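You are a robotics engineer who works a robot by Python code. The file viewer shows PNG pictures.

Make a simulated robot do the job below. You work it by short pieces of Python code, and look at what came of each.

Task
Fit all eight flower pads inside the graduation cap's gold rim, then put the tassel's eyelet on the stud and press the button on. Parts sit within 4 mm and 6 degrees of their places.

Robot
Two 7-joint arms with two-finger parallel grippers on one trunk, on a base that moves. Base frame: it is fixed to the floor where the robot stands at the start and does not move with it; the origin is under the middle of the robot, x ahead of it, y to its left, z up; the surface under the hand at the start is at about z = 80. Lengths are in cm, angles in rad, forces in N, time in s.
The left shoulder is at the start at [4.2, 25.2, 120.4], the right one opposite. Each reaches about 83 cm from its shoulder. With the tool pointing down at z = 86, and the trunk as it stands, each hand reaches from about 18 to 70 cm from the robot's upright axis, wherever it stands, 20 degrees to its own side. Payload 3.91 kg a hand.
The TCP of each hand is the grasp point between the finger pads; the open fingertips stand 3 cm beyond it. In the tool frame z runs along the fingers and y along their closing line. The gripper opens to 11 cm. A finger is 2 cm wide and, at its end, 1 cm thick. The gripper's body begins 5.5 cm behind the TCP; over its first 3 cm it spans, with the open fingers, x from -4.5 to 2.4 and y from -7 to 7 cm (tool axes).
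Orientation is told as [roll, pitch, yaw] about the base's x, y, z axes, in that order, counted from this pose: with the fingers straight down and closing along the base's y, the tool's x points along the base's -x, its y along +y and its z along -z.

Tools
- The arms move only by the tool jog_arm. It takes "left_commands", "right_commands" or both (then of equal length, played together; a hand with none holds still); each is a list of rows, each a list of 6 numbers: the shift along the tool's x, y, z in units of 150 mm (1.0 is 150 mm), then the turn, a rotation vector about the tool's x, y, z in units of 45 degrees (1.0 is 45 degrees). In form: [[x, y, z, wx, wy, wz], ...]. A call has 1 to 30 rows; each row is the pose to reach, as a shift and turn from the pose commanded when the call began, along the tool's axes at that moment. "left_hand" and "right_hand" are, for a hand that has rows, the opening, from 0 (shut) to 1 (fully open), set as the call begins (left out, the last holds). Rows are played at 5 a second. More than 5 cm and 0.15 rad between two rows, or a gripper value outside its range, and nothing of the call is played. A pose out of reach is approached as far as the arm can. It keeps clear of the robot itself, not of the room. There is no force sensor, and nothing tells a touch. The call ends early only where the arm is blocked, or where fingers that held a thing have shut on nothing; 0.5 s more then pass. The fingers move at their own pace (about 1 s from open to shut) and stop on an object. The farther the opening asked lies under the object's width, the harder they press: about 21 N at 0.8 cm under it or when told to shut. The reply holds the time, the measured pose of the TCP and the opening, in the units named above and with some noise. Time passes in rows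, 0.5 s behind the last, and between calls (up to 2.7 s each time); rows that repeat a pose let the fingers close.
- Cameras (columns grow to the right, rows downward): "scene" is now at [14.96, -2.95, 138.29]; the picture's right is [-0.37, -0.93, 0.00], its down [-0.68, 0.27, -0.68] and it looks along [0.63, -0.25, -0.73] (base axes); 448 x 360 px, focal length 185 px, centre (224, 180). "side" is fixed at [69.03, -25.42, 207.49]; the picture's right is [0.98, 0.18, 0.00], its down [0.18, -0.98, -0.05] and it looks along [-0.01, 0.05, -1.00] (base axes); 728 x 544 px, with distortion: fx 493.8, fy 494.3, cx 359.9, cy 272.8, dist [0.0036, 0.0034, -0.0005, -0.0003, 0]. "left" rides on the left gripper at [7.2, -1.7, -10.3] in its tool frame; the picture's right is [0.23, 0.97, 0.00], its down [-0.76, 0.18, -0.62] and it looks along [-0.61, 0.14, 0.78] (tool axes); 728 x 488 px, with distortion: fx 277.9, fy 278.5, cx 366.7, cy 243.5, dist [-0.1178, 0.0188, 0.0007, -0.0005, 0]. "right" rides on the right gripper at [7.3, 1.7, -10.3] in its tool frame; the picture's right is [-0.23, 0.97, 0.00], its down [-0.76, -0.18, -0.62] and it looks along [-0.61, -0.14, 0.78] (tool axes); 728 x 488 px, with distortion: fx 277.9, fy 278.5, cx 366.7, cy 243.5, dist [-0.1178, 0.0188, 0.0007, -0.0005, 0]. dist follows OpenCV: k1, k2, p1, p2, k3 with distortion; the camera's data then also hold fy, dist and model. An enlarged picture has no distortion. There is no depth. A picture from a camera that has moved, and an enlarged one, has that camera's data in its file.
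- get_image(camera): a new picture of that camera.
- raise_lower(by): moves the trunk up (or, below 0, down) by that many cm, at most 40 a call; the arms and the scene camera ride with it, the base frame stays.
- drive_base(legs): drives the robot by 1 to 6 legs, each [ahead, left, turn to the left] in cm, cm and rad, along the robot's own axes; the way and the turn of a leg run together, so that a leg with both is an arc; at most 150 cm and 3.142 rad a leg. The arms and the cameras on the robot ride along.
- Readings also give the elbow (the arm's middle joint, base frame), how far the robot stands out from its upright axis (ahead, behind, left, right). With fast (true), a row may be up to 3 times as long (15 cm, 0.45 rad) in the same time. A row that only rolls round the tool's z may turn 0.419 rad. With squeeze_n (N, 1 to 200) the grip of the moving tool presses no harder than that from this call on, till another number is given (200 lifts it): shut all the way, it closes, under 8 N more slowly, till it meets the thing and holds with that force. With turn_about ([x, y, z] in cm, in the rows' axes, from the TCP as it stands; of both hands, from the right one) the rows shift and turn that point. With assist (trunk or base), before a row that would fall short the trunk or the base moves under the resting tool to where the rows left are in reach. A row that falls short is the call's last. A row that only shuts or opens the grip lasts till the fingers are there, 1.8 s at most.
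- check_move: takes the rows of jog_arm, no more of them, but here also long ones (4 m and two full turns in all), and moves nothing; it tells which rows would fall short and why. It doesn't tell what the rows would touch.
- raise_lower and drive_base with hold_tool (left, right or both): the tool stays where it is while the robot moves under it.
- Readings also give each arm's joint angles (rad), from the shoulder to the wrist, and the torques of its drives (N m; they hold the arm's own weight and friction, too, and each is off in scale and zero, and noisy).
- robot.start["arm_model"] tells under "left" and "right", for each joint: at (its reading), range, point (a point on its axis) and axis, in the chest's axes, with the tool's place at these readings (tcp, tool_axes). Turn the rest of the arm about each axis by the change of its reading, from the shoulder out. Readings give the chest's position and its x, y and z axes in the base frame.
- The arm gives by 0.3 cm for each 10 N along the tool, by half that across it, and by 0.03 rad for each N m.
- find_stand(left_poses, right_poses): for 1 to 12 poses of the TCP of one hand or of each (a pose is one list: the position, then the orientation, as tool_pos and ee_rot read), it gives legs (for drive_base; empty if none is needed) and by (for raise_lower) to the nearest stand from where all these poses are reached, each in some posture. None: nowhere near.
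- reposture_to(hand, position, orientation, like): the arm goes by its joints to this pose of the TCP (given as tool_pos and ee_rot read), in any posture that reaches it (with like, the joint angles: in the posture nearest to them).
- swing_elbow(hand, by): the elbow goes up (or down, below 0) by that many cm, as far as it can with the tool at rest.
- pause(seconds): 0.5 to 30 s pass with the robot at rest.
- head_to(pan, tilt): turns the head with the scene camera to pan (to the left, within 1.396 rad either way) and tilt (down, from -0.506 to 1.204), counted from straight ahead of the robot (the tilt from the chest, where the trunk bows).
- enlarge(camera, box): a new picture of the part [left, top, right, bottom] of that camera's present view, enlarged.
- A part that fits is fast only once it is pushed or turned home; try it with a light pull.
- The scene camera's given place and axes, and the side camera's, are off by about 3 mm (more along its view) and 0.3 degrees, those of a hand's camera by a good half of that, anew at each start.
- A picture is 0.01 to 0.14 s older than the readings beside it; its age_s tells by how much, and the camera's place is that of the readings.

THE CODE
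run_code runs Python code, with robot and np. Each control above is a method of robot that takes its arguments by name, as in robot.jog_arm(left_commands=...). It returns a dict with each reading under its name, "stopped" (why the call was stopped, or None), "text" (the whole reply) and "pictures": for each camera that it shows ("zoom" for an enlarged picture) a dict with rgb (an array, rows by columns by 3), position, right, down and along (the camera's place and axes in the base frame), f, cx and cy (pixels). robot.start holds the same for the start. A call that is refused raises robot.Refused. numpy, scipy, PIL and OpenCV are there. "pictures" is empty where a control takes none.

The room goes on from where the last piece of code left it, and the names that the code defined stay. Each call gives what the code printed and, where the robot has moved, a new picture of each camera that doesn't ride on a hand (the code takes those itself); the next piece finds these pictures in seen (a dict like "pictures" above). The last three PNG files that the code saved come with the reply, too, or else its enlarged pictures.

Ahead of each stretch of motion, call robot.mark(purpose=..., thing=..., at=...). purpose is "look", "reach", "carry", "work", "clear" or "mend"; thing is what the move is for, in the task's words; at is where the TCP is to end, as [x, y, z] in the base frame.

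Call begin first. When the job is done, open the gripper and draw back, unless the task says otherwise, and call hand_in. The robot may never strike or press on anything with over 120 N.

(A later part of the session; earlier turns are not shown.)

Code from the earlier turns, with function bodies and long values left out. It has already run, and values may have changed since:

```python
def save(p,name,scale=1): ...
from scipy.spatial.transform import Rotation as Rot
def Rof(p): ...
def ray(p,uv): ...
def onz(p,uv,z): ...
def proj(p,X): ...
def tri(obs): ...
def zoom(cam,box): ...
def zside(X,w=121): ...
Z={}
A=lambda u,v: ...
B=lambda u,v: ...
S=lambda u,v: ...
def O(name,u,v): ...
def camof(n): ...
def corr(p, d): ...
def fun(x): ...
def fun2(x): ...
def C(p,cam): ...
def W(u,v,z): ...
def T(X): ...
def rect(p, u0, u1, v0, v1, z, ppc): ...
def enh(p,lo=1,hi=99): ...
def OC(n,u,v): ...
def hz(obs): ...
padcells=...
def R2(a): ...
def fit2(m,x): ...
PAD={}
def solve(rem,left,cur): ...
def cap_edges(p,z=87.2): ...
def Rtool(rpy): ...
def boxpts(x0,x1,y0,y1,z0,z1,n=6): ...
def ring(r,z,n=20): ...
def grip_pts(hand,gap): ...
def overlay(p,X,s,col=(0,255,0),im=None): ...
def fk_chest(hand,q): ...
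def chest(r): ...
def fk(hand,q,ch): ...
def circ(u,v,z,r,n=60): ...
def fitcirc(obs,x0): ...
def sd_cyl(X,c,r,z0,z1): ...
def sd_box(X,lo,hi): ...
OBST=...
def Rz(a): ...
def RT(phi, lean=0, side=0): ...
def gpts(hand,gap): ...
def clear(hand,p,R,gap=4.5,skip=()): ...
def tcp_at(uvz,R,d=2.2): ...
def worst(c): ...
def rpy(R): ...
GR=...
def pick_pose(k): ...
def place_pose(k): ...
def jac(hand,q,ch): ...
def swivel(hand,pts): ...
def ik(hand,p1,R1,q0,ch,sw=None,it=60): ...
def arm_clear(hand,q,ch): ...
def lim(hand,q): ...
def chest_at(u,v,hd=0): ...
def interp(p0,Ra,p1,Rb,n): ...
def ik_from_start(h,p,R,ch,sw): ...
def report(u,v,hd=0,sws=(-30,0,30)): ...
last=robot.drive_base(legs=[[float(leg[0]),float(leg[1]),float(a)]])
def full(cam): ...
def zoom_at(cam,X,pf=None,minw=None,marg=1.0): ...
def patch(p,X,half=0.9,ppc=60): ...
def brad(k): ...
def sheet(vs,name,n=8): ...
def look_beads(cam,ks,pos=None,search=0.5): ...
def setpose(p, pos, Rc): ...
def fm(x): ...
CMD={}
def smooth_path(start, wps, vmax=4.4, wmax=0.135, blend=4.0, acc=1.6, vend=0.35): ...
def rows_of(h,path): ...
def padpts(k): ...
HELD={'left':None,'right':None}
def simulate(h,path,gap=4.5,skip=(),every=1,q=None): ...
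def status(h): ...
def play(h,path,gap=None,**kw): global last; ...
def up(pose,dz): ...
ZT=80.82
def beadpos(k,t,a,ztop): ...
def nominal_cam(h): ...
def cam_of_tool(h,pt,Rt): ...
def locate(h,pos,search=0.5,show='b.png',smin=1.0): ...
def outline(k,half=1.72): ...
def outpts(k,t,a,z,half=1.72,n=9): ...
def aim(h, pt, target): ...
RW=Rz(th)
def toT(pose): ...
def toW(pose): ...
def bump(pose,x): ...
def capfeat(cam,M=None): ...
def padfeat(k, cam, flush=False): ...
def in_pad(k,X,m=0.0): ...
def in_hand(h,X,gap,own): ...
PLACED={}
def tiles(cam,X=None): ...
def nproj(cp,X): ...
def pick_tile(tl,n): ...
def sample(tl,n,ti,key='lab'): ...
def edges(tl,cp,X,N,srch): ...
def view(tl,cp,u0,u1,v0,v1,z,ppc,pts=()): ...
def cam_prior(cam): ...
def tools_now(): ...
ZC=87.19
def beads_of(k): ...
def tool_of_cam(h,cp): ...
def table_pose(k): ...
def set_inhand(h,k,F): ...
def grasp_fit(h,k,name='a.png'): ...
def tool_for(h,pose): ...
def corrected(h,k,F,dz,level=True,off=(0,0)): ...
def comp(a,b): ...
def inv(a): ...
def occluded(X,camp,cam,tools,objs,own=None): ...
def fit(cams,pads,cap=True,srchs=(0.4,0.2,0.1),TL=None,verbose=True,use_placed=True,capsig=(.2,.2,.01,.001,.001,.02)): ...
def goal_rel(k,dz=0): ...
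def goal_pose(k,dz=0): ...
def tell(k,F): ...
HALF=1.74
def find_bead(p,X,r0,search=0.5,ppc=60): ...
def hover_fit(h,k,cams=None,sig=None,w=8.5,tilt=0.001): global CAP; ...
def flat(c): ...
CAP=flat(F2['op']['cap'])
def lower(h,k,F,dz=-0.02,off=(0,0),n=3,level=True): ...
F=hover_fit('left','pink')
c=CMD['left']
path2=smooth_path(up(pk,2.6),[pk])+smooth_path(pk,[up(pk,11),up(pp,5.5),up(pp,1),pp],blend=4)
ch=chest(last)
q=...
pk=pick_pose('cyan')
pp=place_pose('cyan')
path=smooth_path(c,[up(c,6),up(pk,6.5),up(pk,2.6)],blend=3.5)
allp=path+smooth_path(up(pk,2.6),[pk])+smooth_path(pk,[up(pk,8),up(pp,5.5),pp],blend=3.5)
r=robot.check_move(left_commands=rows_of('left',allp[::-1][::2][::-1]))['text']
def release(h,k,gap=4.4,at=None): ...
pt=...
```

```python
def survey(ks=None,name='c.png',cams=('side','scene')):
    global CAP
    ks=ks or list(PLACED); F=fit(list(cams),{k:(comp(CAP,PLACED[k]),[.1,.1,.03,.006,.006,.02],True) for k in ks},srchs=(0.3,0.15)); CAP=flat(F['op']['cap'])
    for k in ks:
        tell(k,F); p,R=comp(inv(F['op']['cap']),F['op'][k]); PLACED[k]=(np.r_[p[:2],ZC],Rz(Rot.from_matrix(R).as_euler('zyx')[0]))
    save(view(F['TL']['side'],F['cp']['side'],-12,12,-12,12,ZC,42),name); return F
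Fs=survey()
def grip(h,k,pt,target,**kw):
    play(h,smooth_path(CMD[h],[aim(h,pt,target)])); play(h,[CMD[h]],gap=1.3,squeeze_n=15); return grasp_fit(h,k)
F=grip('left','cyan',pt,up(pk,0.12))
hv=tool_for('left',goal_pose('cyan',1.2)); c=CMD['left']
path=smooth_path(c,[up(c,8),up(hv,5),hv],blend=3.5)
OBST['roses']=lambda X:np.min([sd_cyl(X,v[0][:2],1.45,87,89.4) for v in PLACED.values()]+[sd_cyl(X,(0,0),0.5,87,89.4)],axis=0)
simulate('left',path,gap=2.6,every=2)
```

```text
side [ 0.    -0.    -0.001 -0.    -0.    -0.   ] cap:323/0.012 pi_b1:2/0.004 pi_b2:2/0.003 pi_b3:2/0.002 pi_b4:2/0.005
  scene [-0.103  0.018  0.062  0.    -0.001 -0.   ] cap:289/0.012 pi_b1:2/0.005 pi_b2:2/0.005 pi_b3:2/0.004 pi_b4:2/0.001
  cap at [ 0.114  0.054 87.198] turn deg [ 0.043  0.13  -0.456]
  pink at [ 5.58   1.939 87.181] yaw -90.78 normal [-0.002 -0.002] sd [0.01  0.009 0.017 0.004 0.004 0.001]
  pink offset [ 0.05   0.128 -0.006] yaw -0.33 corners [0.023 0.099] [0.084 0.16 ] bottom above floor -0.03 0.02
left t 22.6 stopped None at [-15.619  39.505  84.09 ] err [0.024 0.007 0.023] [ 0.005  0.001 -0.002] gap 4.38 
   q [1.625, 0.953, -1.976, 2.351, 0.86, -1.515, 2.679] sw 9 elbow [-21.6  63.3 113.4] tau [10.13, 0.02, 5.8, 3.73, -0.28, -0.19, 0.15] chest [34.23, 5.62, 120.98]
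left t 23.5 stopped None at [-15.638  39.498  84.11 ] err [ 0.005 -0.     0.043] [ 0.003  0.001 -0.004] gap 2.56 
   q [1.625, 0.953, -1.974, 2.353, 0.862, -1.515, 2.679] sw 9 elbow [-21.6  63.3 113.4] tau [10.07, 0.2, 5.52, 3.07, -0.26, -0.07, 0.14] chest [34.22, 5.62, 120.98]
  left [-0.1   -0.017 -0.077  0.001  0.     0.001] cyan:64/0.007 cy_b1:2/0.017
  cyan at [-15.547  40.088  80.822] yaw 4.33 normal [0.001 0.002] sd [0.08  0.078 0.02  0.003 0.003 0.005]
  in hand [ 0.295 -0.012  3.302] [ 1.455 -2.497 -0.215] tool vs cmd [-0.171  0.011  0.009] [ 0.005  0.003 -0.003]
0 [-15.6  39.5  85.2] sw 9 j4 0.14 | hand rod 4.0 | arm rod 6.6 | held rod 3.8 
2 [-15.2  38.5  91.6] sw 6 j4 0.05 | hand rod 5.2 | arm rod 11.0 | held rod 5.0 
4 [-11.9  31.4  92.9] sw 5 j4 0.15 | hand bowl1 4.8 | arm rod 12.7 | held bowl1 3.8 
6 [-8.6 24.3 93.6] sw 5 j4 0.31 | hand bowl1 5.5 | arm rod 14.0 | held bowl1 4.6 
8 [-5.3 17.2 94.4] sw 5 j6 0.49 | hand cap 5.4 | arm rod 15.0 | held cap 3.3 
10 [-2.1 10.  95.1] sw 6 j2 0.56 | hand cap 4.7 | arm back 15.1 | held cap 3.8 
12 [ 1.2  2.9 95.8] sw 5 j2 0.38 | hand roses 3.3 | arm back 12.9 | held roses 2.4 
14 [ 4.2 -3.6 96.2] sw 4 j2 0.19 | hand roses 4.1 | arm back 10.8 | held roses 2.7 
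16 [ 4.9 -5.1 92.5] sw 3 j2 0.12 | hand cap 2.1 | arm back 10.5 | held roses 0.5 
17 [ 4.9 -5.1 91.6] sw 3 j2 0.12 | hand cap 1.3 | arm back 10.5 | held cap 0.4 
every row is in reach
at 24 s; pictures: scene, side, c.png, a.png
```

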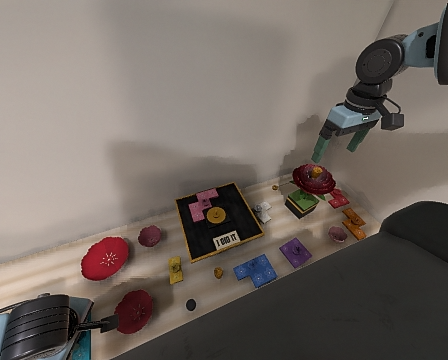

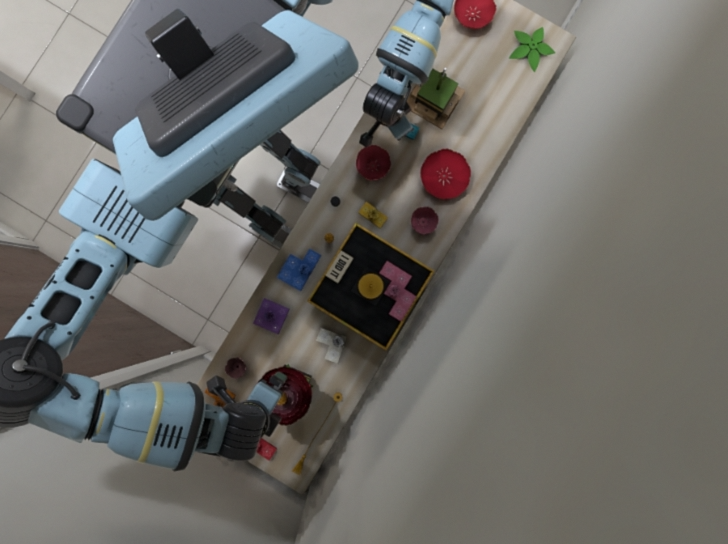

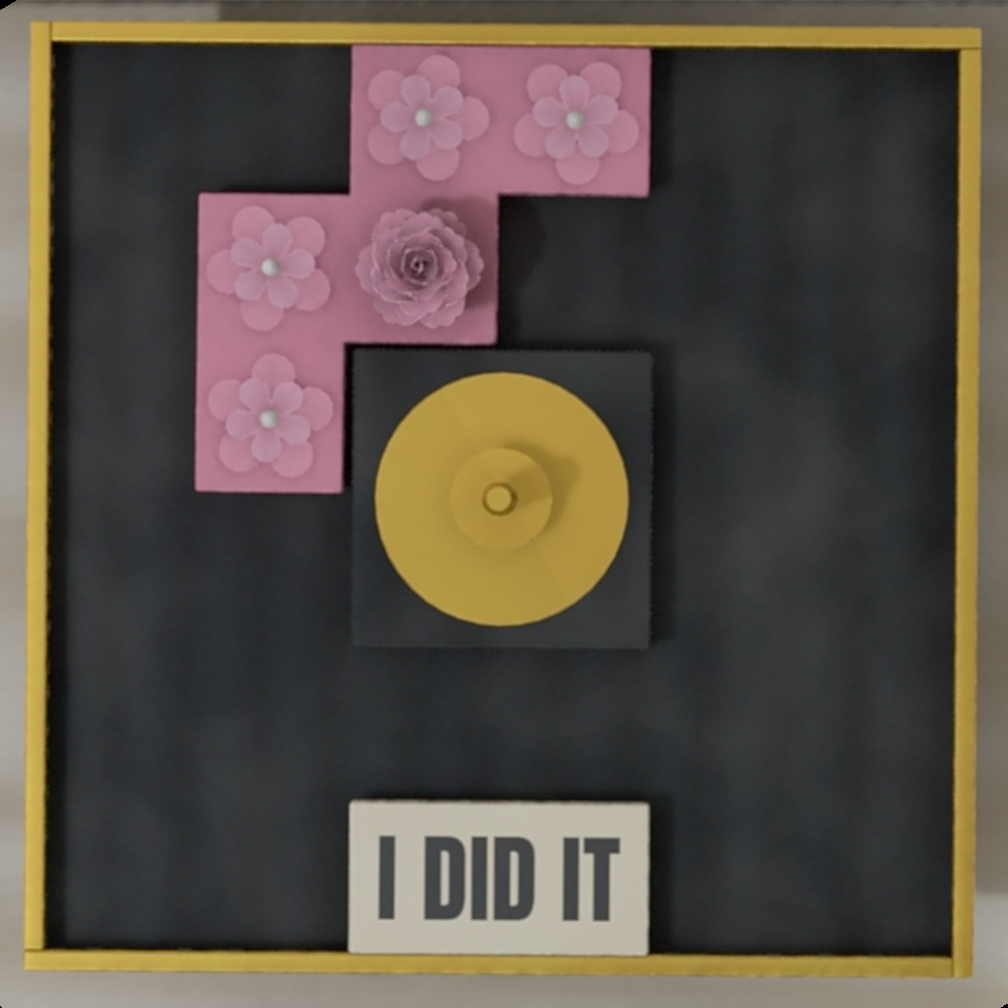

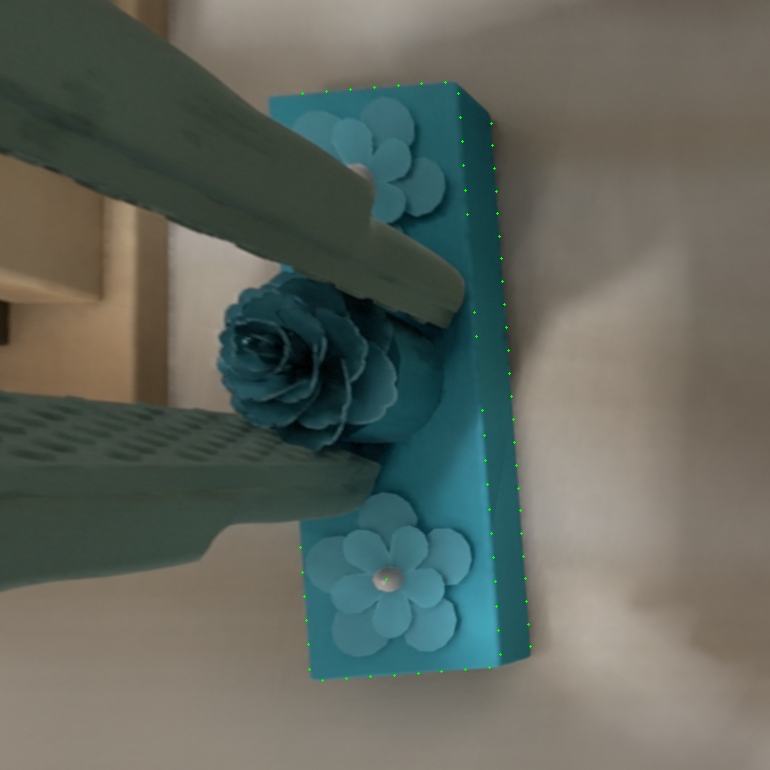

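```python
def sd_pad2(k,X):
    d=np.full(len(X),9.); cs=[np.array(c)*3.6 for c in padcells[k]['cells']]
    for a in cs:
        for b in cs:
            if np.abs(a-b).sum()<3.7:
                q=np.maximum(np.minimum(a,b)-HALF-X,X-np.maximum(a,b)-HALF); d=np.minimum(d,np.linalg.norm(np.maximum(q,0),axis=1)+np.minimum(q.max(1),0))
    return d
def gaps(k,pose,nominal=False):
    X=np.concatenate([np.linspace(s[0],s[1],12) for s in outline(k,HALF)]); X=(np.c_[X,np.full(len(X),-0.8)]@pose[1].T+pose[0])[:,:2]; X3=np.c_[X,np.zeros(len(X))]
    o={'rim':(10.865-np.abs(X).max(1)).min(),'hub':sd_box(X3,(-3.54,-3.54,-9),(3.54,3.54,9)).min(),'plaque':sd_box(X3,(-12,-3.54,-9),(-7.26,3.54,9)).min()}
    for j in padcells:
        if j==k or (j not in PLACED and not nominal): continue
        p,R=PLACED.get(j,goal_rel(j)); o[j]=sd_pad2(j,(X-p[:2])@R[:2,:2]).min()+(0 if j in PLACED else 0.02)
    return {a:round(float(b),4) for a,b in o.items() if b<0.6}
def best_off(k):
    g=goal_rel(k); best=None
    for du in np.arange(-.12,.121,.02):
        for dv in np.arange(-.12,.121,.02):
            c=np.array(list(gaps(k,(g[0]+[du,dv,0],g[1]),True).values())); s=np.exp(-c/0.04).sum()
            if best is None or s<best[0]: best=(s,du,dv)
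    print(k,'aim',np.round(best[1:],2),gaps(k,(g[0]+[best[1],best[2],0],g[1]))); return np.array(best[1:])
off=best_off('cyan')
hv=tool_for('left',goal_pose('cyan',1.2)); hv=(hv[0]+RW@[0.12+off[0],0.0+off[1],0],hv[1])
path=smooth_path(c,[up(c,8),up(hv,5),hv],blend=3.5)
robot.mark(purpose='carry',thing='cyan flower pad',at=tool_for('left',goal_pose('cyan'))[0].tolist())
play('left',path)
F=hover_fit('left','cyan'); print(gaps('cyan',comp(inv(F['op']['cap']),F['op']['cyan'])))
```

```text
cyan aim [0.  0.1] {'rim': 0.225, 'hub': 0.12, 'pink': 0.1383}
left t 27.5 stopped None at [ 4.842 -5.036 91.49 ] err [-0.187 -0.067 -0.152] [-0.001 -0.001 -0.004] gap 2.56 
   q [1.747, -0.279, -1.717, 0.984, 1.288, -1.203, 0.813] sw 1 elbow [-11.3  25.6 114.9] tau [17.12, -3.29, 6.24, 0.98, -0.32, 0.23, 0.26] chest [34.18, 5.75, 121.01]
  left [-0.128  0.051  0.08  -0.002 -0.004  0.003] cap:115/0.010 cyan:57/0.007 cy_b1:2/0.012 pi_b1:2/0.016 pi_b2:2/0.009 pi_b4:2/0.007
  side [ 0. -0. -0. -0. -0. -0.] cap:179/0.011 cyan:14/0.005 pi_b2:2/0.002 pi_b3:2/0.002 pi_b4:2/0.005
  scene [-0.063  0.023  0.058 -0.    -0.     0.   ] cap:181/0.009 cyan:18/0.020 pi_b1:2/0.008
  cap at [ 0.115  0.05  87.191] turn deg [ 0.048  0.07  -0.436]
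  cyan at [ 5.351 -5.297 88.426] yaw -90.44 normal [-0.01   0.001] sd [0.02  0.011 0.023 0.004 0.006 0.003]
  in hand [ 0.309 -0.014  3.3  ] [ 1.455 -2.498 -0.21 ] tool vs cmd [-0.249 -0.005  0.033] [-0.003 -0.007 -0.   ]
  cyan offset [-0.125  0.094  1.245] yaw -0.00 corners [-0.117  0.093] [-0.116  0.093] bottom above floor 1.22 1.28
{'rim': 0.2178, 'hub': 0.0038, 'pink': 0.1462}
at 28 s; pictures: scene, side, a.png
```

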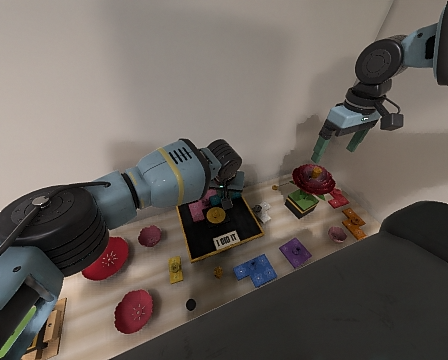

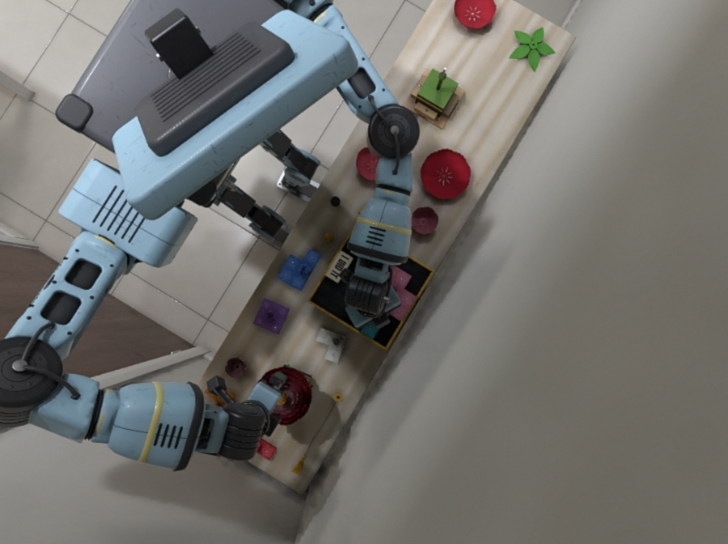

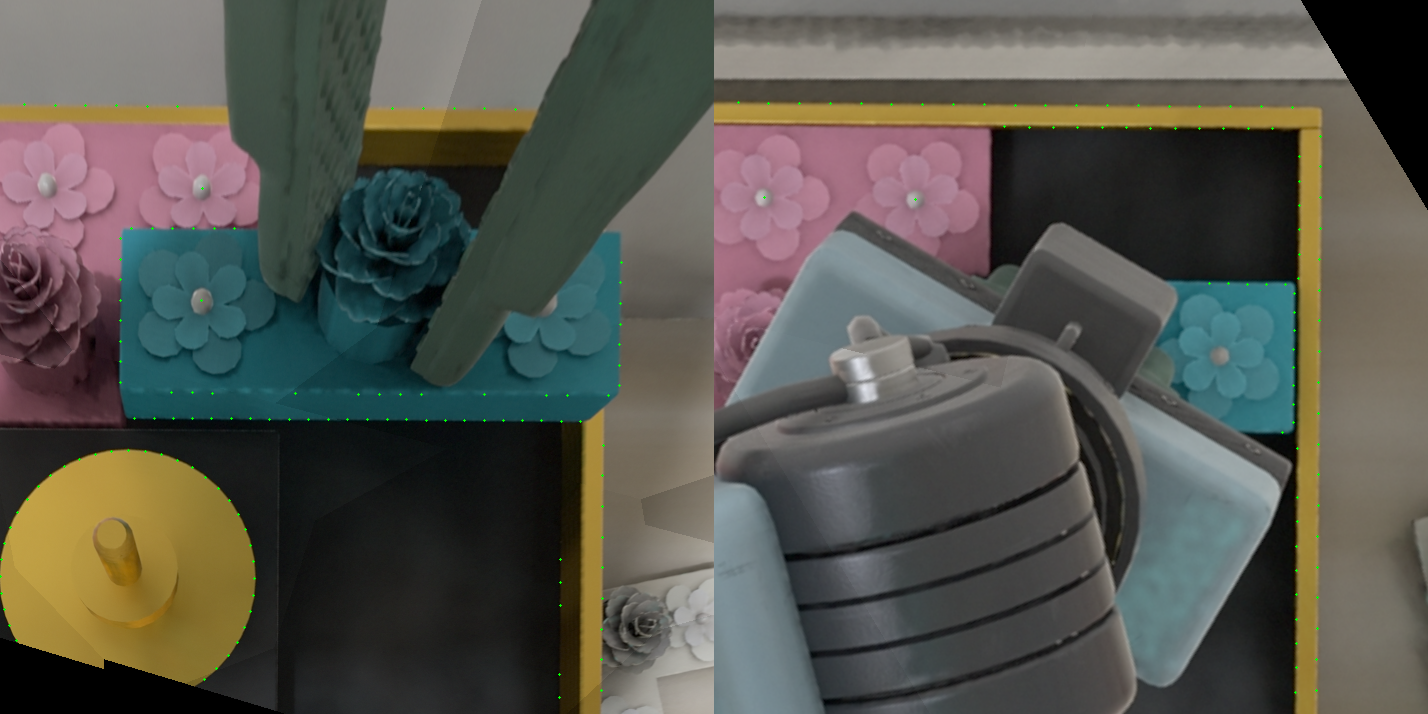

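```python
def ease(h,k,F,dz,off=(0,0),n=4,level=True):
    t=corrected(h,k,F,dz,off=off,level=level); d=CMD[h][0][2]-t[0][2]
    play(h,[up(t,d*s) for s in np.linspace(0.85,0,n)])
    F=hover_fit(h,k); print('  gaps',gaps(k,comp(inv(F['op']['cap']),F['op'][k]))); return F
F=ease('left','cyan',F,0.9,off=(-0.04,0.06),level=False)
```

```text
left t 28.5 stopped None at [ 5.073 -5.108 91.24 ] err [-0.039 -0.104 -0.066] [-0.001 -0.001 -0.004] gap 2.56 
   q [1.74, -0.286, -1.717, 0.965, 1.286, -1.197, 0.803] sw 1 elbow [-11.4  25.3 114.8] tau [16.01, -3.9, 6.55, 0.49, -0.26, 0.41, 0.1] chest [34.18, 5.76, 121.01]
  left [-0.152  0.033  0.047 -0.002 -0.005  0.003] cap:114/0.010 cyan:59/0.005 cy_b1:2/0.014 pi_b1:2/0.015 pi_b2:2/0.009 pi_b4:2/0.006
  side [ 0. -0. -0. -0. -0. -0.] cap:176/0.010 cyan:14/0.036 pi_b2:2/0.001 pi_b3:2/0.006 pi_b4:2/0.010
  scene [-0.06   0.022  0.057 -0.    -0.     0.   ] cap:181/0.009 cyan:19/0.022 pi_b1:2/0.020
  cap at [ 0.115  0.048 87.192] turn deg [ 0.054  0.066 -0.444]
  cyan at [ 5.525 -5.374 88.148] yaw -90.38 normal [-0.008  0.   ] sd [0.02  0.012 0.023 0.004 0.006 0.003]
  in hand [ 0.306 -0.019  3.303] [ 1.453 -2.497 -0.211] tool vs cmd [-0.158 -0.042  0.093] [-0.002 -0.007 -0.   ]
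  cyan offset [0.05  0.021 0.968] yaw 0.07 corners [0.052 0.018] [0.064 0.022] bottom above floor 0.95 0.99
  gaps {'rim': 0.1426, 'hub': 0.1717, 'pink': 0.0853}
at 29 s; pictures: scene, side, a.png
```

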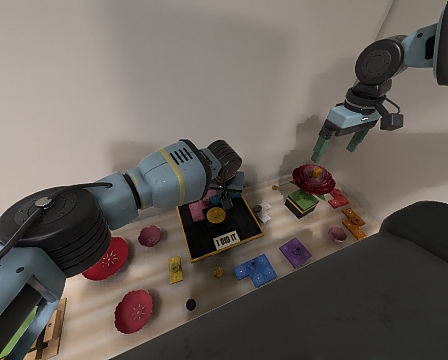

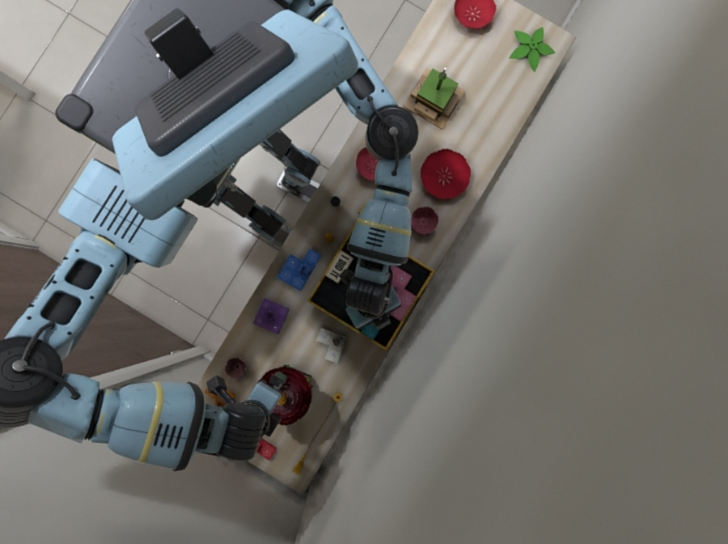

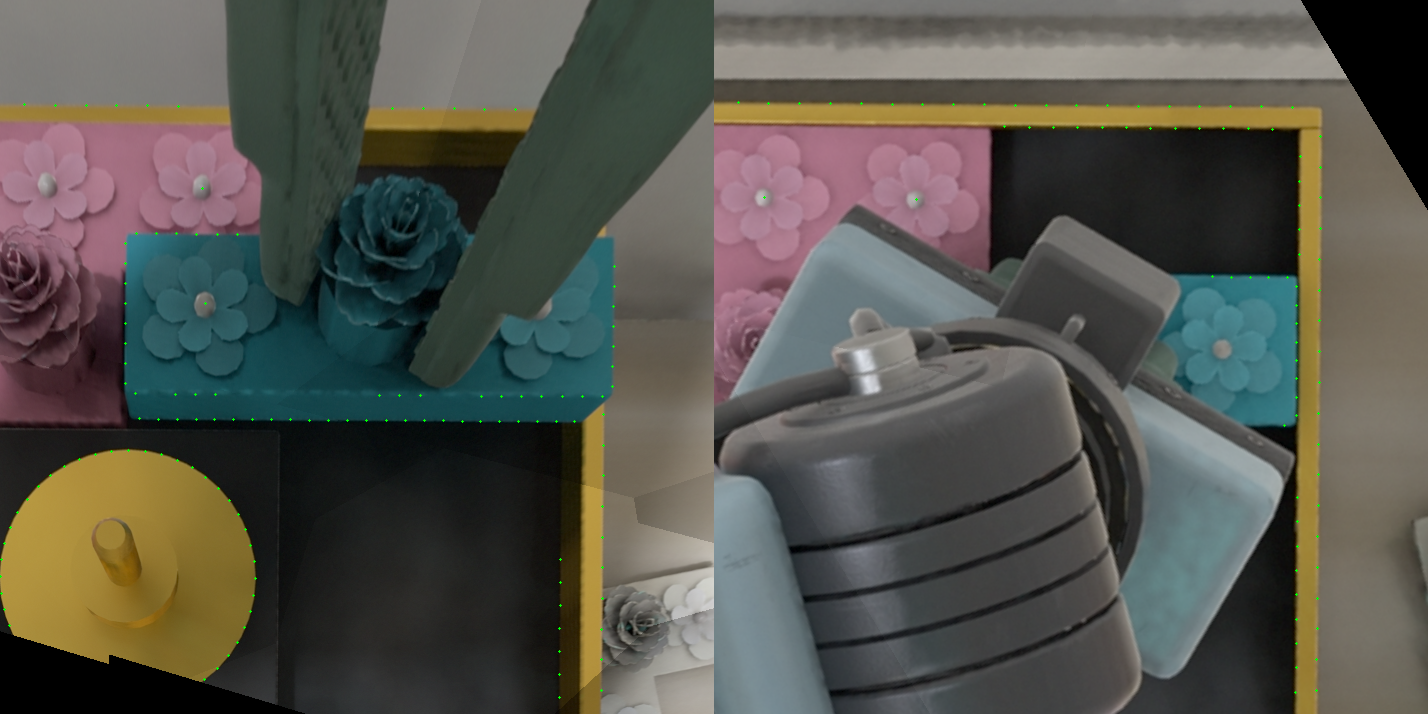

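```python
def height(k,F):
    p,R=comp(inv(F['op']['cap']),F['op'][k]); return p[2]-ZC,np.linalg.norm(R[:2,2])
F=ease('left','cyan',F,0.5,off=(-0.02,0.05),level=False)
hh,tl=height('cyan',F)
if hh<0.65 and tl<0.02: F=ease('left','cyan',F,0.0,off=(-0.02,0.0),n=3,level=False)
```

```text
left t 29.7 stopped None at [ 4.988 -5.055 90.8  ] err [-0.052 -0.082 -0.048] [-0.001 -0.001 -0.003] gap 2.56 
   q [1.73, -0.288, -1.721, 0.962, 1.281, -1.192, 0.803] sw 1 elbow [-11.5  25.6 114.6] tau [16.21, -3.6, 6.31, 1.04, -0.3, 0.41, 0.21] chest [34.18, 5.76, 121.01]
  left [-0.145 -0.05   0.011 -0.003 -0.004  0.003] cap:112/0.011 cyan:39/0.006 cy_b1:2/0.013 pi_b1:2/0.016 pi_b2:2/0.006 pi_b4:2/0.006
  side [ 0. -0. -0. -0. -0. -0.] cap:178/0.010 cyan:14/0.021 pi_b2:2/0.004 pi_b3:2/0.008 pi_b4:2/0.006
  scene [-0.061  0.021  0.06  -0.    -0.     0.   ] cap:177/0.009 cyan:9/0.017 pi_b1:2/0.019
  cap at [ 0.113  0.05  87.192] turn deg [ 0.047  0.053 -0.441]
  cyan at [ 5.497 -5.372 87.617] yaw -90.40 normal [-0.011  0.003] sd [0.023 0.012 0.025 0.005 0.006 0.004]
  in hand [ 0.291 -0.004  3.328] [ 1.456 -2.499 -0.209] tool vs cmd [-0.14  -0.072  0.039] [-0.003 -0.006  0.001]
  cyan offset [0.025 0.02  0.434] yaw 0.04 corners [0.031 0.016] [0.039 0.019] bottom above floor 0.4 0.47
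  gaps {'rim': 0.1416, 'hub': 0.1511, 'pink': 0.1075}
left t 30.6 stopped None at [ 5.042 -5.055 90.36 ] err [ 0.047 -0.064 -0.061] [-0.001 -0.001 -0.002] gap 2.56 
   q [1.723, -0.29, -1.724, 0.955, 1.276, -1.187, 0.801] sw 1 elbow [-11.5  25.4 114.4] tau [17.28, -3.31, 6.01, 0.9, -0.19, 0.25, 0.15] chest [34.18, 5.77, 121.01]
  left [-0.212 -0.001  0.079 -0.002 -0.004  0.003] cap:123/0.013 cyan:43/0.008 cy_b1:2/0.023 pi_b1:2/0.015 pi_b2:2/0.007 pi_b4:2/0.005
  side [ 0.    -0.    -0.001 -0.    -0.    -0.   ] cap:179/0.010 cyan:13/0.068 pi_b2:2/0.002 pi_b3:2/0.006 pi_b4:2/0.005
  scene [-0.055  0.017  0.054 -0.    -0.     0.   ] cap:175/0.010 cyan:9/0.009 pi_b1:2/0.027
  cap at [ 0.115  0.049 87.192] turn deg [ 0.037  0.047 -0.444]
  cyan at [ 5.478 -5.384 87.249] yaw -90.39 normal [-0.012  0.001] sd [0.024 0.013 0.026 0.005 0.006 0.004]
  in hand [ 0.292 -0.019  3.304] [ 1.456 -2.499 -0.208] tool vs cmd [-0.1   -0.06   0.076] [-0.002 -0.006  0.002]
  cyan offset [0.005 0.009 0.066] yaw 0.06 corners [0.01  0.006] [0.021 0.01 ] bottom above floor 0.04 0.09
  gaps {'rim': 0.1311, 'hub': 0.1303, 'pink': 0.1274}
at 31 s; pictures: scene, side, a.png
```

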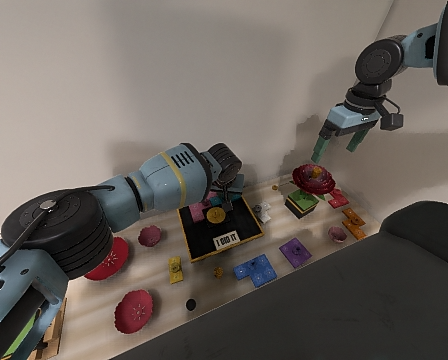

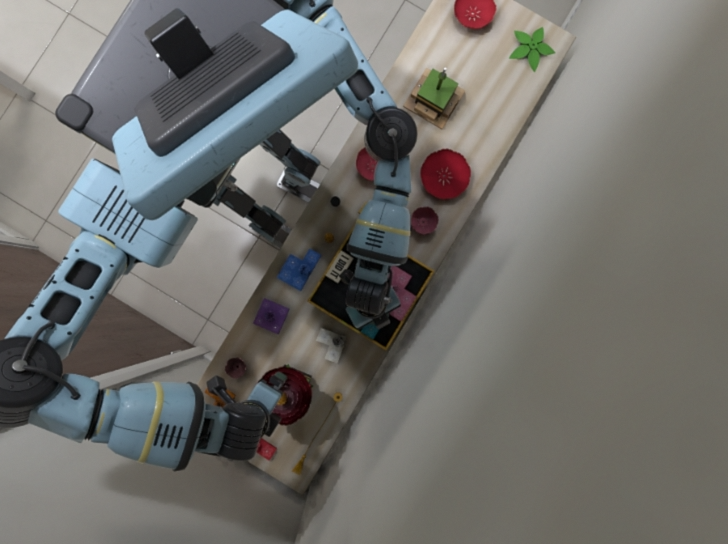

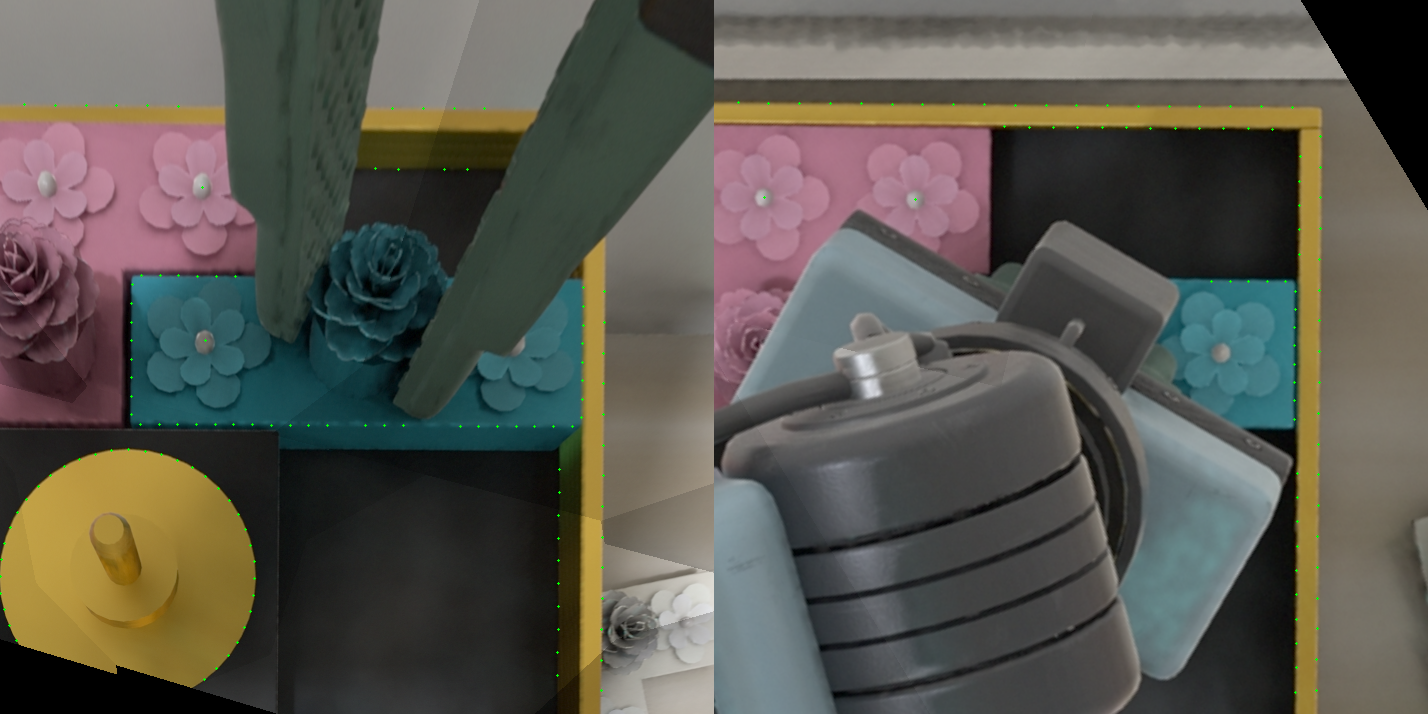

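```python
PLACED['cyan']=comp(inv(F['op']['cap']),F['op']['cyan']); HELD['left']=None
c=CMD['left']; park=(W(-9,36,99),RT(-20,0))
path=smooth_path(c,[up(c,6),park],blend=3.5); simulate('left',path,skip=('cap','roses'),every=4)
release('left','cyan flower pad',gap=4.0,at=park[0]); play('left',path)
Fs=survey()
ch=chest(last); q0=np.array(last['right_joint angles'])
for name,p,R in[('white',W(-2,-15,106),RT(-60,0)),('blue',W(-14,-5,100),RT(10,0)),('yellow',W(-9,5,106),RT(50,5))]:
    for sw in(15,30):
        q1,e=ik_from_start('right',p,R,ch,np.radians(sw)); print(name,sw,q1,lim('right',q1))
        for s in np.linspace(0,1,7)[1:-1]:
            q=q0+(q1-q0)*s; pp_,RR,pts,_=fk('right',q,ch); print('   ',T(pp_).round(0),'tilt %.0f'%np.degrees(np.arccos(-RR[2,2])),T(pts[3]).round(0),worst(clear('right',pp_,RR,11)),worst(arm_clear('right',q,ch)))
```

```text
0 [ 5.  -5.  91.4] sw 1 j2 0.11 | hand back 6.1 | arm back 10.5 |  
4 [ 1.6  5.1 97.1] sw 2 j2 0.46 | hand back 9.3 | arm back 11.4 |  
8 [-3.8 20.7 98. ] sw 3 j4 0.53 | hand bowl3 10.2 | arm back 14.7 |  
12 [-8.2 33.8 98.9] sw 3 j4 0.30 | hand bowl1 11.0 | arm rod 16.0 |  
14 [-9. 36. 99.] sw 3 j4 0.27 | hand rod 10.4 | arm rod 15.7 |  
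every row is in reach
left t 31.2 stopped None at [ 5.042 -5.055 90.36 ] err [ 0.047 -0.064 -0.061] [-0.001 -0.001 -0.002] gap 3.95 
   q [1.723, -0.29, -1.724, 0.955, 1.276, -1.187, 0.801] sw 1 elbow [-11.5  25.4 114.4] tau [17.03, -3.5, 6.87, 0.66, -0.21, 0.3, 0.14] chest [34.18, 5.76, 121.01]
left t 34.6 stopped None at [-8.944 35.895 99.14 ] err [ 0.056 -0.105  0.14 ] [-0.003  0.001 -0.001] gap 3.95 
   q [1.957, 0.995, -1.71, 2.244, 1.536, -1.477, 0.899] sw 4 elbow [-21.4  64.2 120.8] tau [11.93, -1.57, 7.63, 0.61, -0.05, 0.06, 0.09] chest [34.29, 5.64, 120.94]
  side [ 0.    -0.    -0.001 -0.    -0.    -0.   ] cap:317/0.012 pi_b1:2/0.008 pi_b2:2/0.004 pi_b3:2/0.005 pi_b4:2/0.004 cy_b1:2/0.005 cy_b2:2/0.006
  scene [-0.097  0.021  0.053 -0.    -0.001  0.   ] cap:285/0.012 pi_b1:2/0.004 pi_b2:2/0.006 pi_b3:2/0.002 pi_b4:2/0.004 cy_b1:2/0.006 cy_b2:2/0.005
  cap at [ 0.115  0.056 87.2  ] turn deg [ 0.037  0.13  -0.452]
  pink at [ 5.579  1.94  87.18 ] yaw -90.78 normal [0.001 0.   ] sd [0.01  0.009 0.017 0.004 0.004 0.001]
  cyan at [ 5.48  -5.363 87.214] yaw -90.48 normal [-0.012  0.001] sd [0.012 0.01  0.019 0.004 0.006 0.002]
  pink offset [ 0.048  0.128 -0.009] yaw -0.33 corners [0.018 0.096] [0.08  0.158] bottom above floor -0.02 0.0
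  cyan offset [0.007 0.023 0.03 ] yaw -0.03 corners [0.017 0.021] [0.022 0.023] bottom above floor -0.01 0.07
white 15 [ 2.392  0.942 -2.038  1.973  1.807 -1.408  1.992] (3, 0.5273811311978611)
    [-10. -38. 108.] tilt 9 [-41. -42. 137.] flower 6.6 rwall 5.0
    [-12. -37. 104.] tilt 20 [-44. -45. 128.] flower 2.8 rwall 1.8
    [-10. -30. 100.] tilt 28 [-41. -46. 121.] flower 0.9 rwall 0.8
    [ -7. -23. 100.] tilt 28 [-34. -45. 119.] flower 2.2 rwall 2.8
    [ -4. -17. 102.] tilt 19 [-26. -42. 121.] flower 6.1 rwall 6.9
white 30 [ 2.655  0.814 -2.398  1.973  1.959 -1.193  1.92 ] (3, 0.16792530594285848)
    [-11. -38. 108.] tilt 12 [-42. -42. 136.] flower 6.1 rwall 4.6
    [-11. -35. 102.] tilt 26 [-44. -45. 127.] flower 1.8 rwall 1.5
    [ -8. -27.  99.] tilt 36 [-39. -46. 120.] flower 1.3 rwall 0.9
    [ -5. -17. 100.] tilt 35 [-31. -44. 119.] flower 3.7 rwall 5.0
    [ -4. -13. 102.] tilt 22 [-24. -40. 125.] flower 8.9 rwall 8.6
blue 15 [ 2.215  0.802 -1.956  2.394  1.604 -1.307  1.371] (4, 0.1191731143874204)
    [-11. -35. 106.] tilt 9 [-41. -42. 136.] flower 4.8 rwall 4.7
    [-13. -31. 101.] tilt 20 [-43. -45. 127.] flower 3.5 rwall 1.5
    [-13. -22.  98.] tilt 28 [-39. -46. 120.] flower 3.3 rwall 0.9
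    [-12. -13.  98.] tilt 28 [-31. -44. 117.] flower 6.9 rwall 4.9
    [-13.  -6.  99.] tilt 19 [-23. -40. 119.] cap 7.2 rwall 9.0
blue 30 [ 2.489  0.681 -2.258  2.394  1.687 -1.057  1.351] (4, 0.11924742654091691)
    [-11. -35. 106.] tilt 12 [-41. -43. 135.] flower 4.6 rwall 4.3
    [-12. -30. 101.] tilt 26 [-43. -46. 126.] flower 2.4 rwall 1.2
    [-11. -19.  98.] tilt 35 [-37. -46. 119.] flower 2.8 rwall 1.2
    [-11.  -8.  99.] tilt 35 [-28. -43. 117.] cap 5.8 rwall 6.1
    [-14.  -3. 100.] tilt 22 [-21. -38. 123.] cap 7.4 rwall 10.9
yellow 15 [ 2.239  0.52  -1.773  2.136  1.745 -1.326  0.704] (4, 0.3776562056507391)
    [-10. -35. 107.] tilt 13 [-41. -43. 135.] flower 5.5 rwall 4.0
    [-10. -30. 102.] tilt 27 [-41. -46. 125.] flower 0.5 rwall 1.1
    [ -7. -20. 101.] tilt 36 [-36. -45. 117.] flower 0.2 rwall 1.9
    [ -6.  -8. 102.] tilt 36 [-26. -41. 115.] cap 9.0 rwall 7.7
    [ -8.   1. 105.] tilt 24 [-17. -35. 120.] roses 10.9 rwall 14.1
yellow 30 [ 2.475  0.449 -2.024  2.136  1.878 -1.096  0.644] (4, 0.3777363182854727)
    [ -9. -35. 107.] tilt 16 [-41. -43. 134.] flower 5.7 rwall 3.8
    [ -9. -29. 102.] tilt 32 [-41. -46. 124.] flower -1.1 rwall 1.0
    [ -6. -17. 102.] tilt 43 [-34. -45. 117.] flower 2.2 rwall 2.7
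    [ -6.  -4. 104.] tilt 42 [-24. -41. 117.] cap 10.5 rwall 8.6
    [ -8.   4. 106.] tilt 28 [-16. -33. 124.] roses 11.9 rwall 15.6
at 35 s; pictures: scene, side, c.png
```

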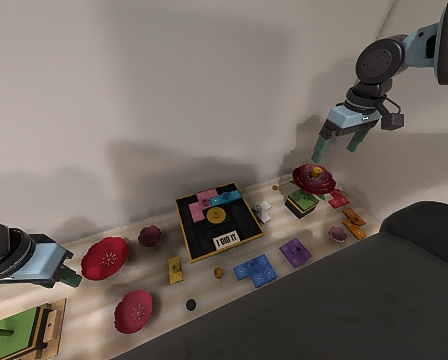

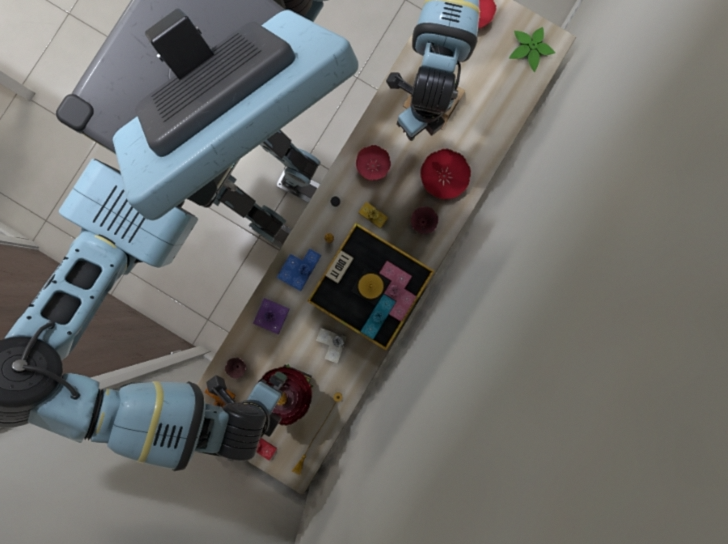

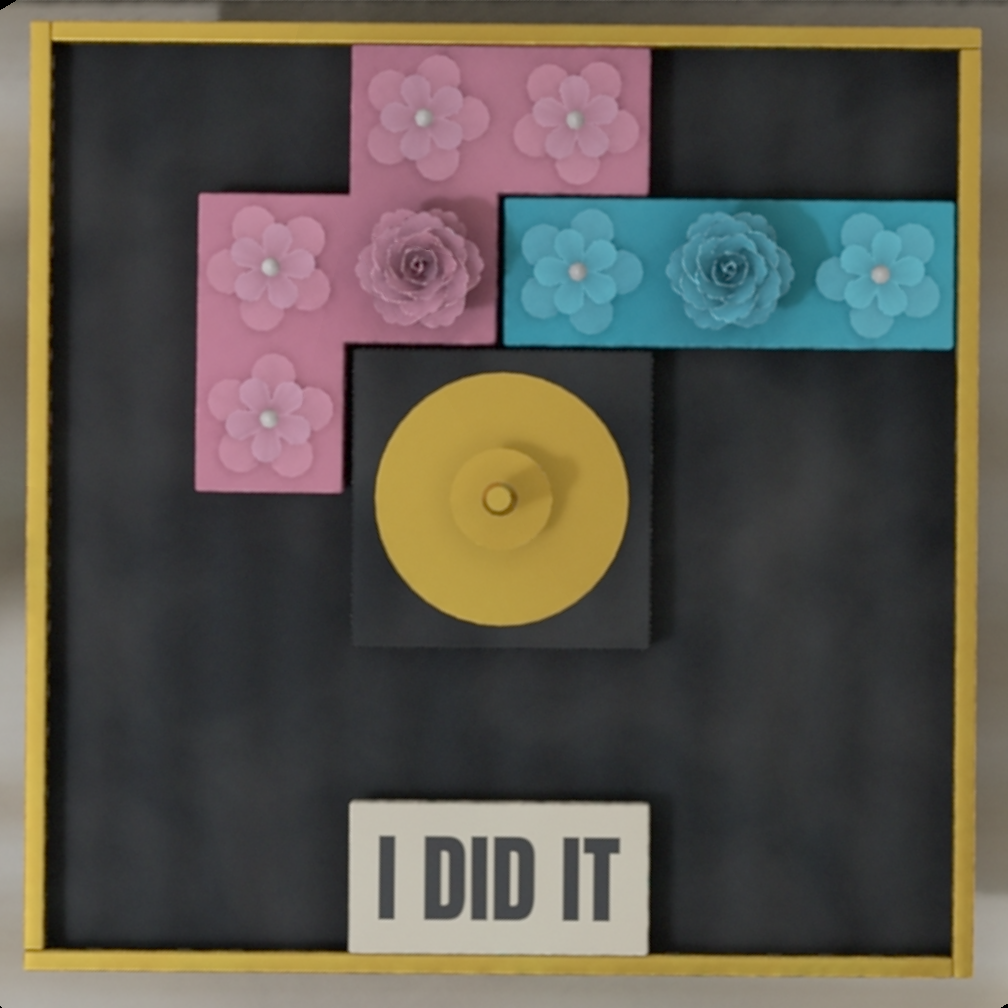

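```python
def jpath_clear(h,q0,q1,gap=11):
    a={};zmin=999;dev=0; pa=fk(h,q0,ch)[0]; pb=fk(h,q1,ch)[0]; d=(pb-pa)/np.linalg.norm(pb-pa)
    for s in np.linspace(0,1,15):
        q=q0+(q1-q0)*s; pp_,RR,pts,_=fk(h,q,ch); c1=clear(h,pp_,RR,gap); c2=arm_clear(h,q,ch); zmin=min(zmin,pp_[2]); dev=max(dev,np.linalg.norm(np.cross(pp_-pa,d)))
        for k in c1: a[k]=min(a.get(k,99),c1[k],c2[k])
    return 'flower %.1f rwall %.1f back %.1f sink %.1f dev %.0f'%(a['flower'],a['rwall'],a['back'],min(pa[2],pb[2])-zmin,dev)
for name,p,R in[('blue',W(-13,-5,104),RT(10,0)),('blue',W(-12,-3,109),RT(10,0)),('y',W(-12,8,108),RT(30,0)),('y',W(-11,13,106),RT(30,0)),('y',W(-11,13,110),RT(60,0)),('y',W(-11,14,104),RT(60,0))]:
    for sw in(-5,5,15):
        q1,e=ik_from_start('right',p,R,ch,np.radians(sw)); print(name,T(p),sw,'j%d %.2f'%lim('right',q1),jpath_clear('right',q0,q1))
Z['door']=zoom('side',[110,310,231,400]); save(enh(Z['door']),'a.png',1.5)
```

```text
blue [-13.  -5. 104.] -5 j4 0.16 flower 4.2 rwall 0.9 back 15.2 sink 3.9 dev 10
blue [-13.  -5. 104.] 5 j4 0.16 flower 3.5 rwall 0.9 back 15.2 sink 3.6 dev 9
blue [-13.  -5. 104.] 15 j4 0.16 flower 2.5 rwall 0.9 back 15.2 sink 3.3 dev 9
blue [-12.  -3. 109.] -5 j4 0.24 flower 3.4 rwall 0.9 back 15.2 sink 6.1 dev 8
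blue [-12.  -3. 109.] 5 j4 0.24 flower 2.7 rwall 0.9 back 15.2 sink 5.8 dev 8
blue [-12.  -3. 109.] 15 j4 0.24 flower 1.9 rwall 0.9 back 15.2 sink 5.5 dev 7
y [-12.   8. 108.] -5 j6 0.28 flower 0.5 rwall 0.9 back 13.0 sink 7.8 dev 9
y [-12.   8. 108.] 5 j4 0.41 flower 0.0 rwall 0.9 back 13.0 sink 6.9 dev 8
y [-12.   8. 108.] 15 j4 0.41 flower 0.1 rwall 0.9 back 13.0 sink 6.2 dev 7
y [-11.  13. 106.] -5 j6 0.30 flower -0.8 rwall 0.9 back 10.7 sink 8.1 dev 11
y [-11.  13. 106.] 5 j6 0.45 flower -1.2 rwall 0.9 back 10.6 sink 7.1 dev 10
y [-11.  13. 106.] 15 j4 0.55 flower -1.6 rwall 0.9 back 10.6 sink 6.1 dev 9
y [-11.  13. 110.] -5 j6 0.25 flower -1.8 rwall 0.9 back 10.0 sink 9.4 dev 10
y [-11.  13. 110.] 5 j6 0.40 flower -1.5 rwall 0.9 back 10.0 sink 8.5 dev 9
y [-11.  13. 110.] 15 j6 0.54 flower -1.7 rwall 0.9 back 10.1 sink 7.7 dev 8
y [-11.  14. 104.] -5 j6 0.33 flower -2.1 rwall 0.9 back 10.6 sink 7.5 dev 12
y [-11.  14. 104.] 5 j6 0.48 flower -2.4 rwall 0.9 back 10.5 sink 6.5 dev 11
y [-11.  14. 104.] 15 j4 0.56 flower -2.4 rwall 0.9 back 10.4 sink 5.3 dev 10
at 35 s; pictures: a.png
```

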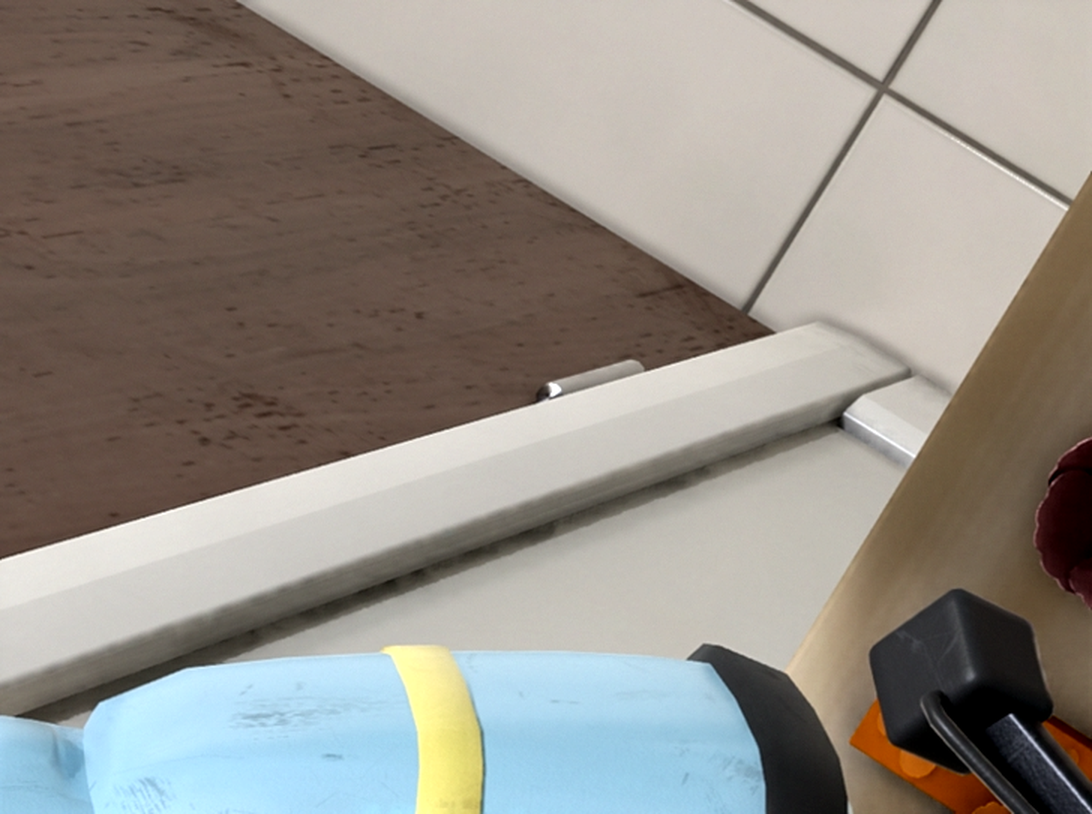

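```python
print(T(onz(*OC('door',820,323),0)),T(onz(*OC('door',905,370),0)),T(onz(*OC('door',770,330),0)))
for p,R in[(W(-15,-5,100),RT(0,0)),(W(-16,-5,98),RT(-10,0)),(W(-16,-5,96),RT(0,0)),(W(-16,-6,100),RT(-20,-5))]:
    for sw in(0,8):
        q1,e=ik_from_start('right',p,R,ch,np.radians(sw)); print(T(p),sw,'j%d %.2f'%lim('right',q1),jpath_clear('right',q0,q1))
path=smooth_path(CMD['right'],[(W(-12,-23,109),RT(0,0))]); qa=simulate('right',path)
for p,R in[(W(-15,-5,100),RT(5,0)),(W(-16,-5,96),RT(5,0))]:
    for sw in(0,8):
        q1,e=ik_from_start('right',p,R,ch,np.radians(sw)); print(T(p),sw,'j%d %.2f'%lim('right',q1),jpath_clear('right',qa,q1,4.5))
```

```text
[-47.331 -55.04    0.   ] [-42.828 -54.834   0.   ] [-49.136 -56.507   0.   ]
[-15.  -5. 100.] 0 j4 0.09 flower 3.8 rwall 0.9 back 15.2 sink 2.5 dev 11
[-15.  -5. 100.] 8 j4 0.09 flower 3.7 rwall 0.9 back 15.2 sink 2.2 dev 10
[-16.  -5.  98.] 0 j4 0.06 flower 3.2 rwall 0.9 back 15.2 sink 2.1 dev 11
[-16.  -5.  98.] 8 j4 0.06 flower 2.9 rwall 0.9 back 15.2 sink 1.8 dev 11
[-16.  -5.  96.] 0 j4 0.07 flower 2.9 rwall 0.9 back 15.2 sink 1.8 dev 12
[-16.  -5.  96.] 8 j4 0.07 flower 2.5 rwall 0.9 back 15.2 sink 1.4 dev 11
[-16.  -6. 100.] 0 j4 0.09 flower 3.8 rwall 0.9 back 15.2 sink 2.1 dev 10
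[-16.  -6. 100.] 8 j4 0.09 flower 3.6 rwall 0.8 back 15.2 sink 1.8 dev 10
0 [ -6.4 -30.9 109.5] sw 45 j2 0.22 | hand flower 6.7 | arm rwall 10.9 |  
1 [ -7.7 -29.  109.4] sw 46 j2 0.20 | hand flower 6.6 | arm rwall 11.2 |  
2 [ -9.4 -26.6 109.2] sw 47 j2 0.17 | hand flower 6.6 | arm rwall 11.8 |  
3 [-10.7 -24.8 109.1] sw 48 j2 0.15 | hand flower 7.1 | arm rwall 12.3 |  
4 [-11.6 -23.6 109. ] sw 49 j2 0.13 | hand flower 7.8 | arm rwall 12.7 |  
5 [-12. -23. 109.] sw 49 j2 0.12 | hand flower 8.2 | arm rwall 13.0 |  
every row is in reach
[-15.  -5. 100.] 0 j4 0.09 flower 7.6 rwall 0.9 back 21.3 sink 0.8 dev 8
[-15.  -5. 100.] 8 j4 0.09 flower 7.3 rwall 0.8 back 21.3 sink 0.3 dev 7
[-16.  -5.  96.] 0 j4 0.07 flower 7.1 rwall 0.8 back 21.3 sink 0.2 dev 9
[-16.  -5.  96.] 8 j4 0.07 flower 7.1 rwall 0.8 back 21.3 sink 0.0 dev 8
at 35 s; pictures: scene, side
```

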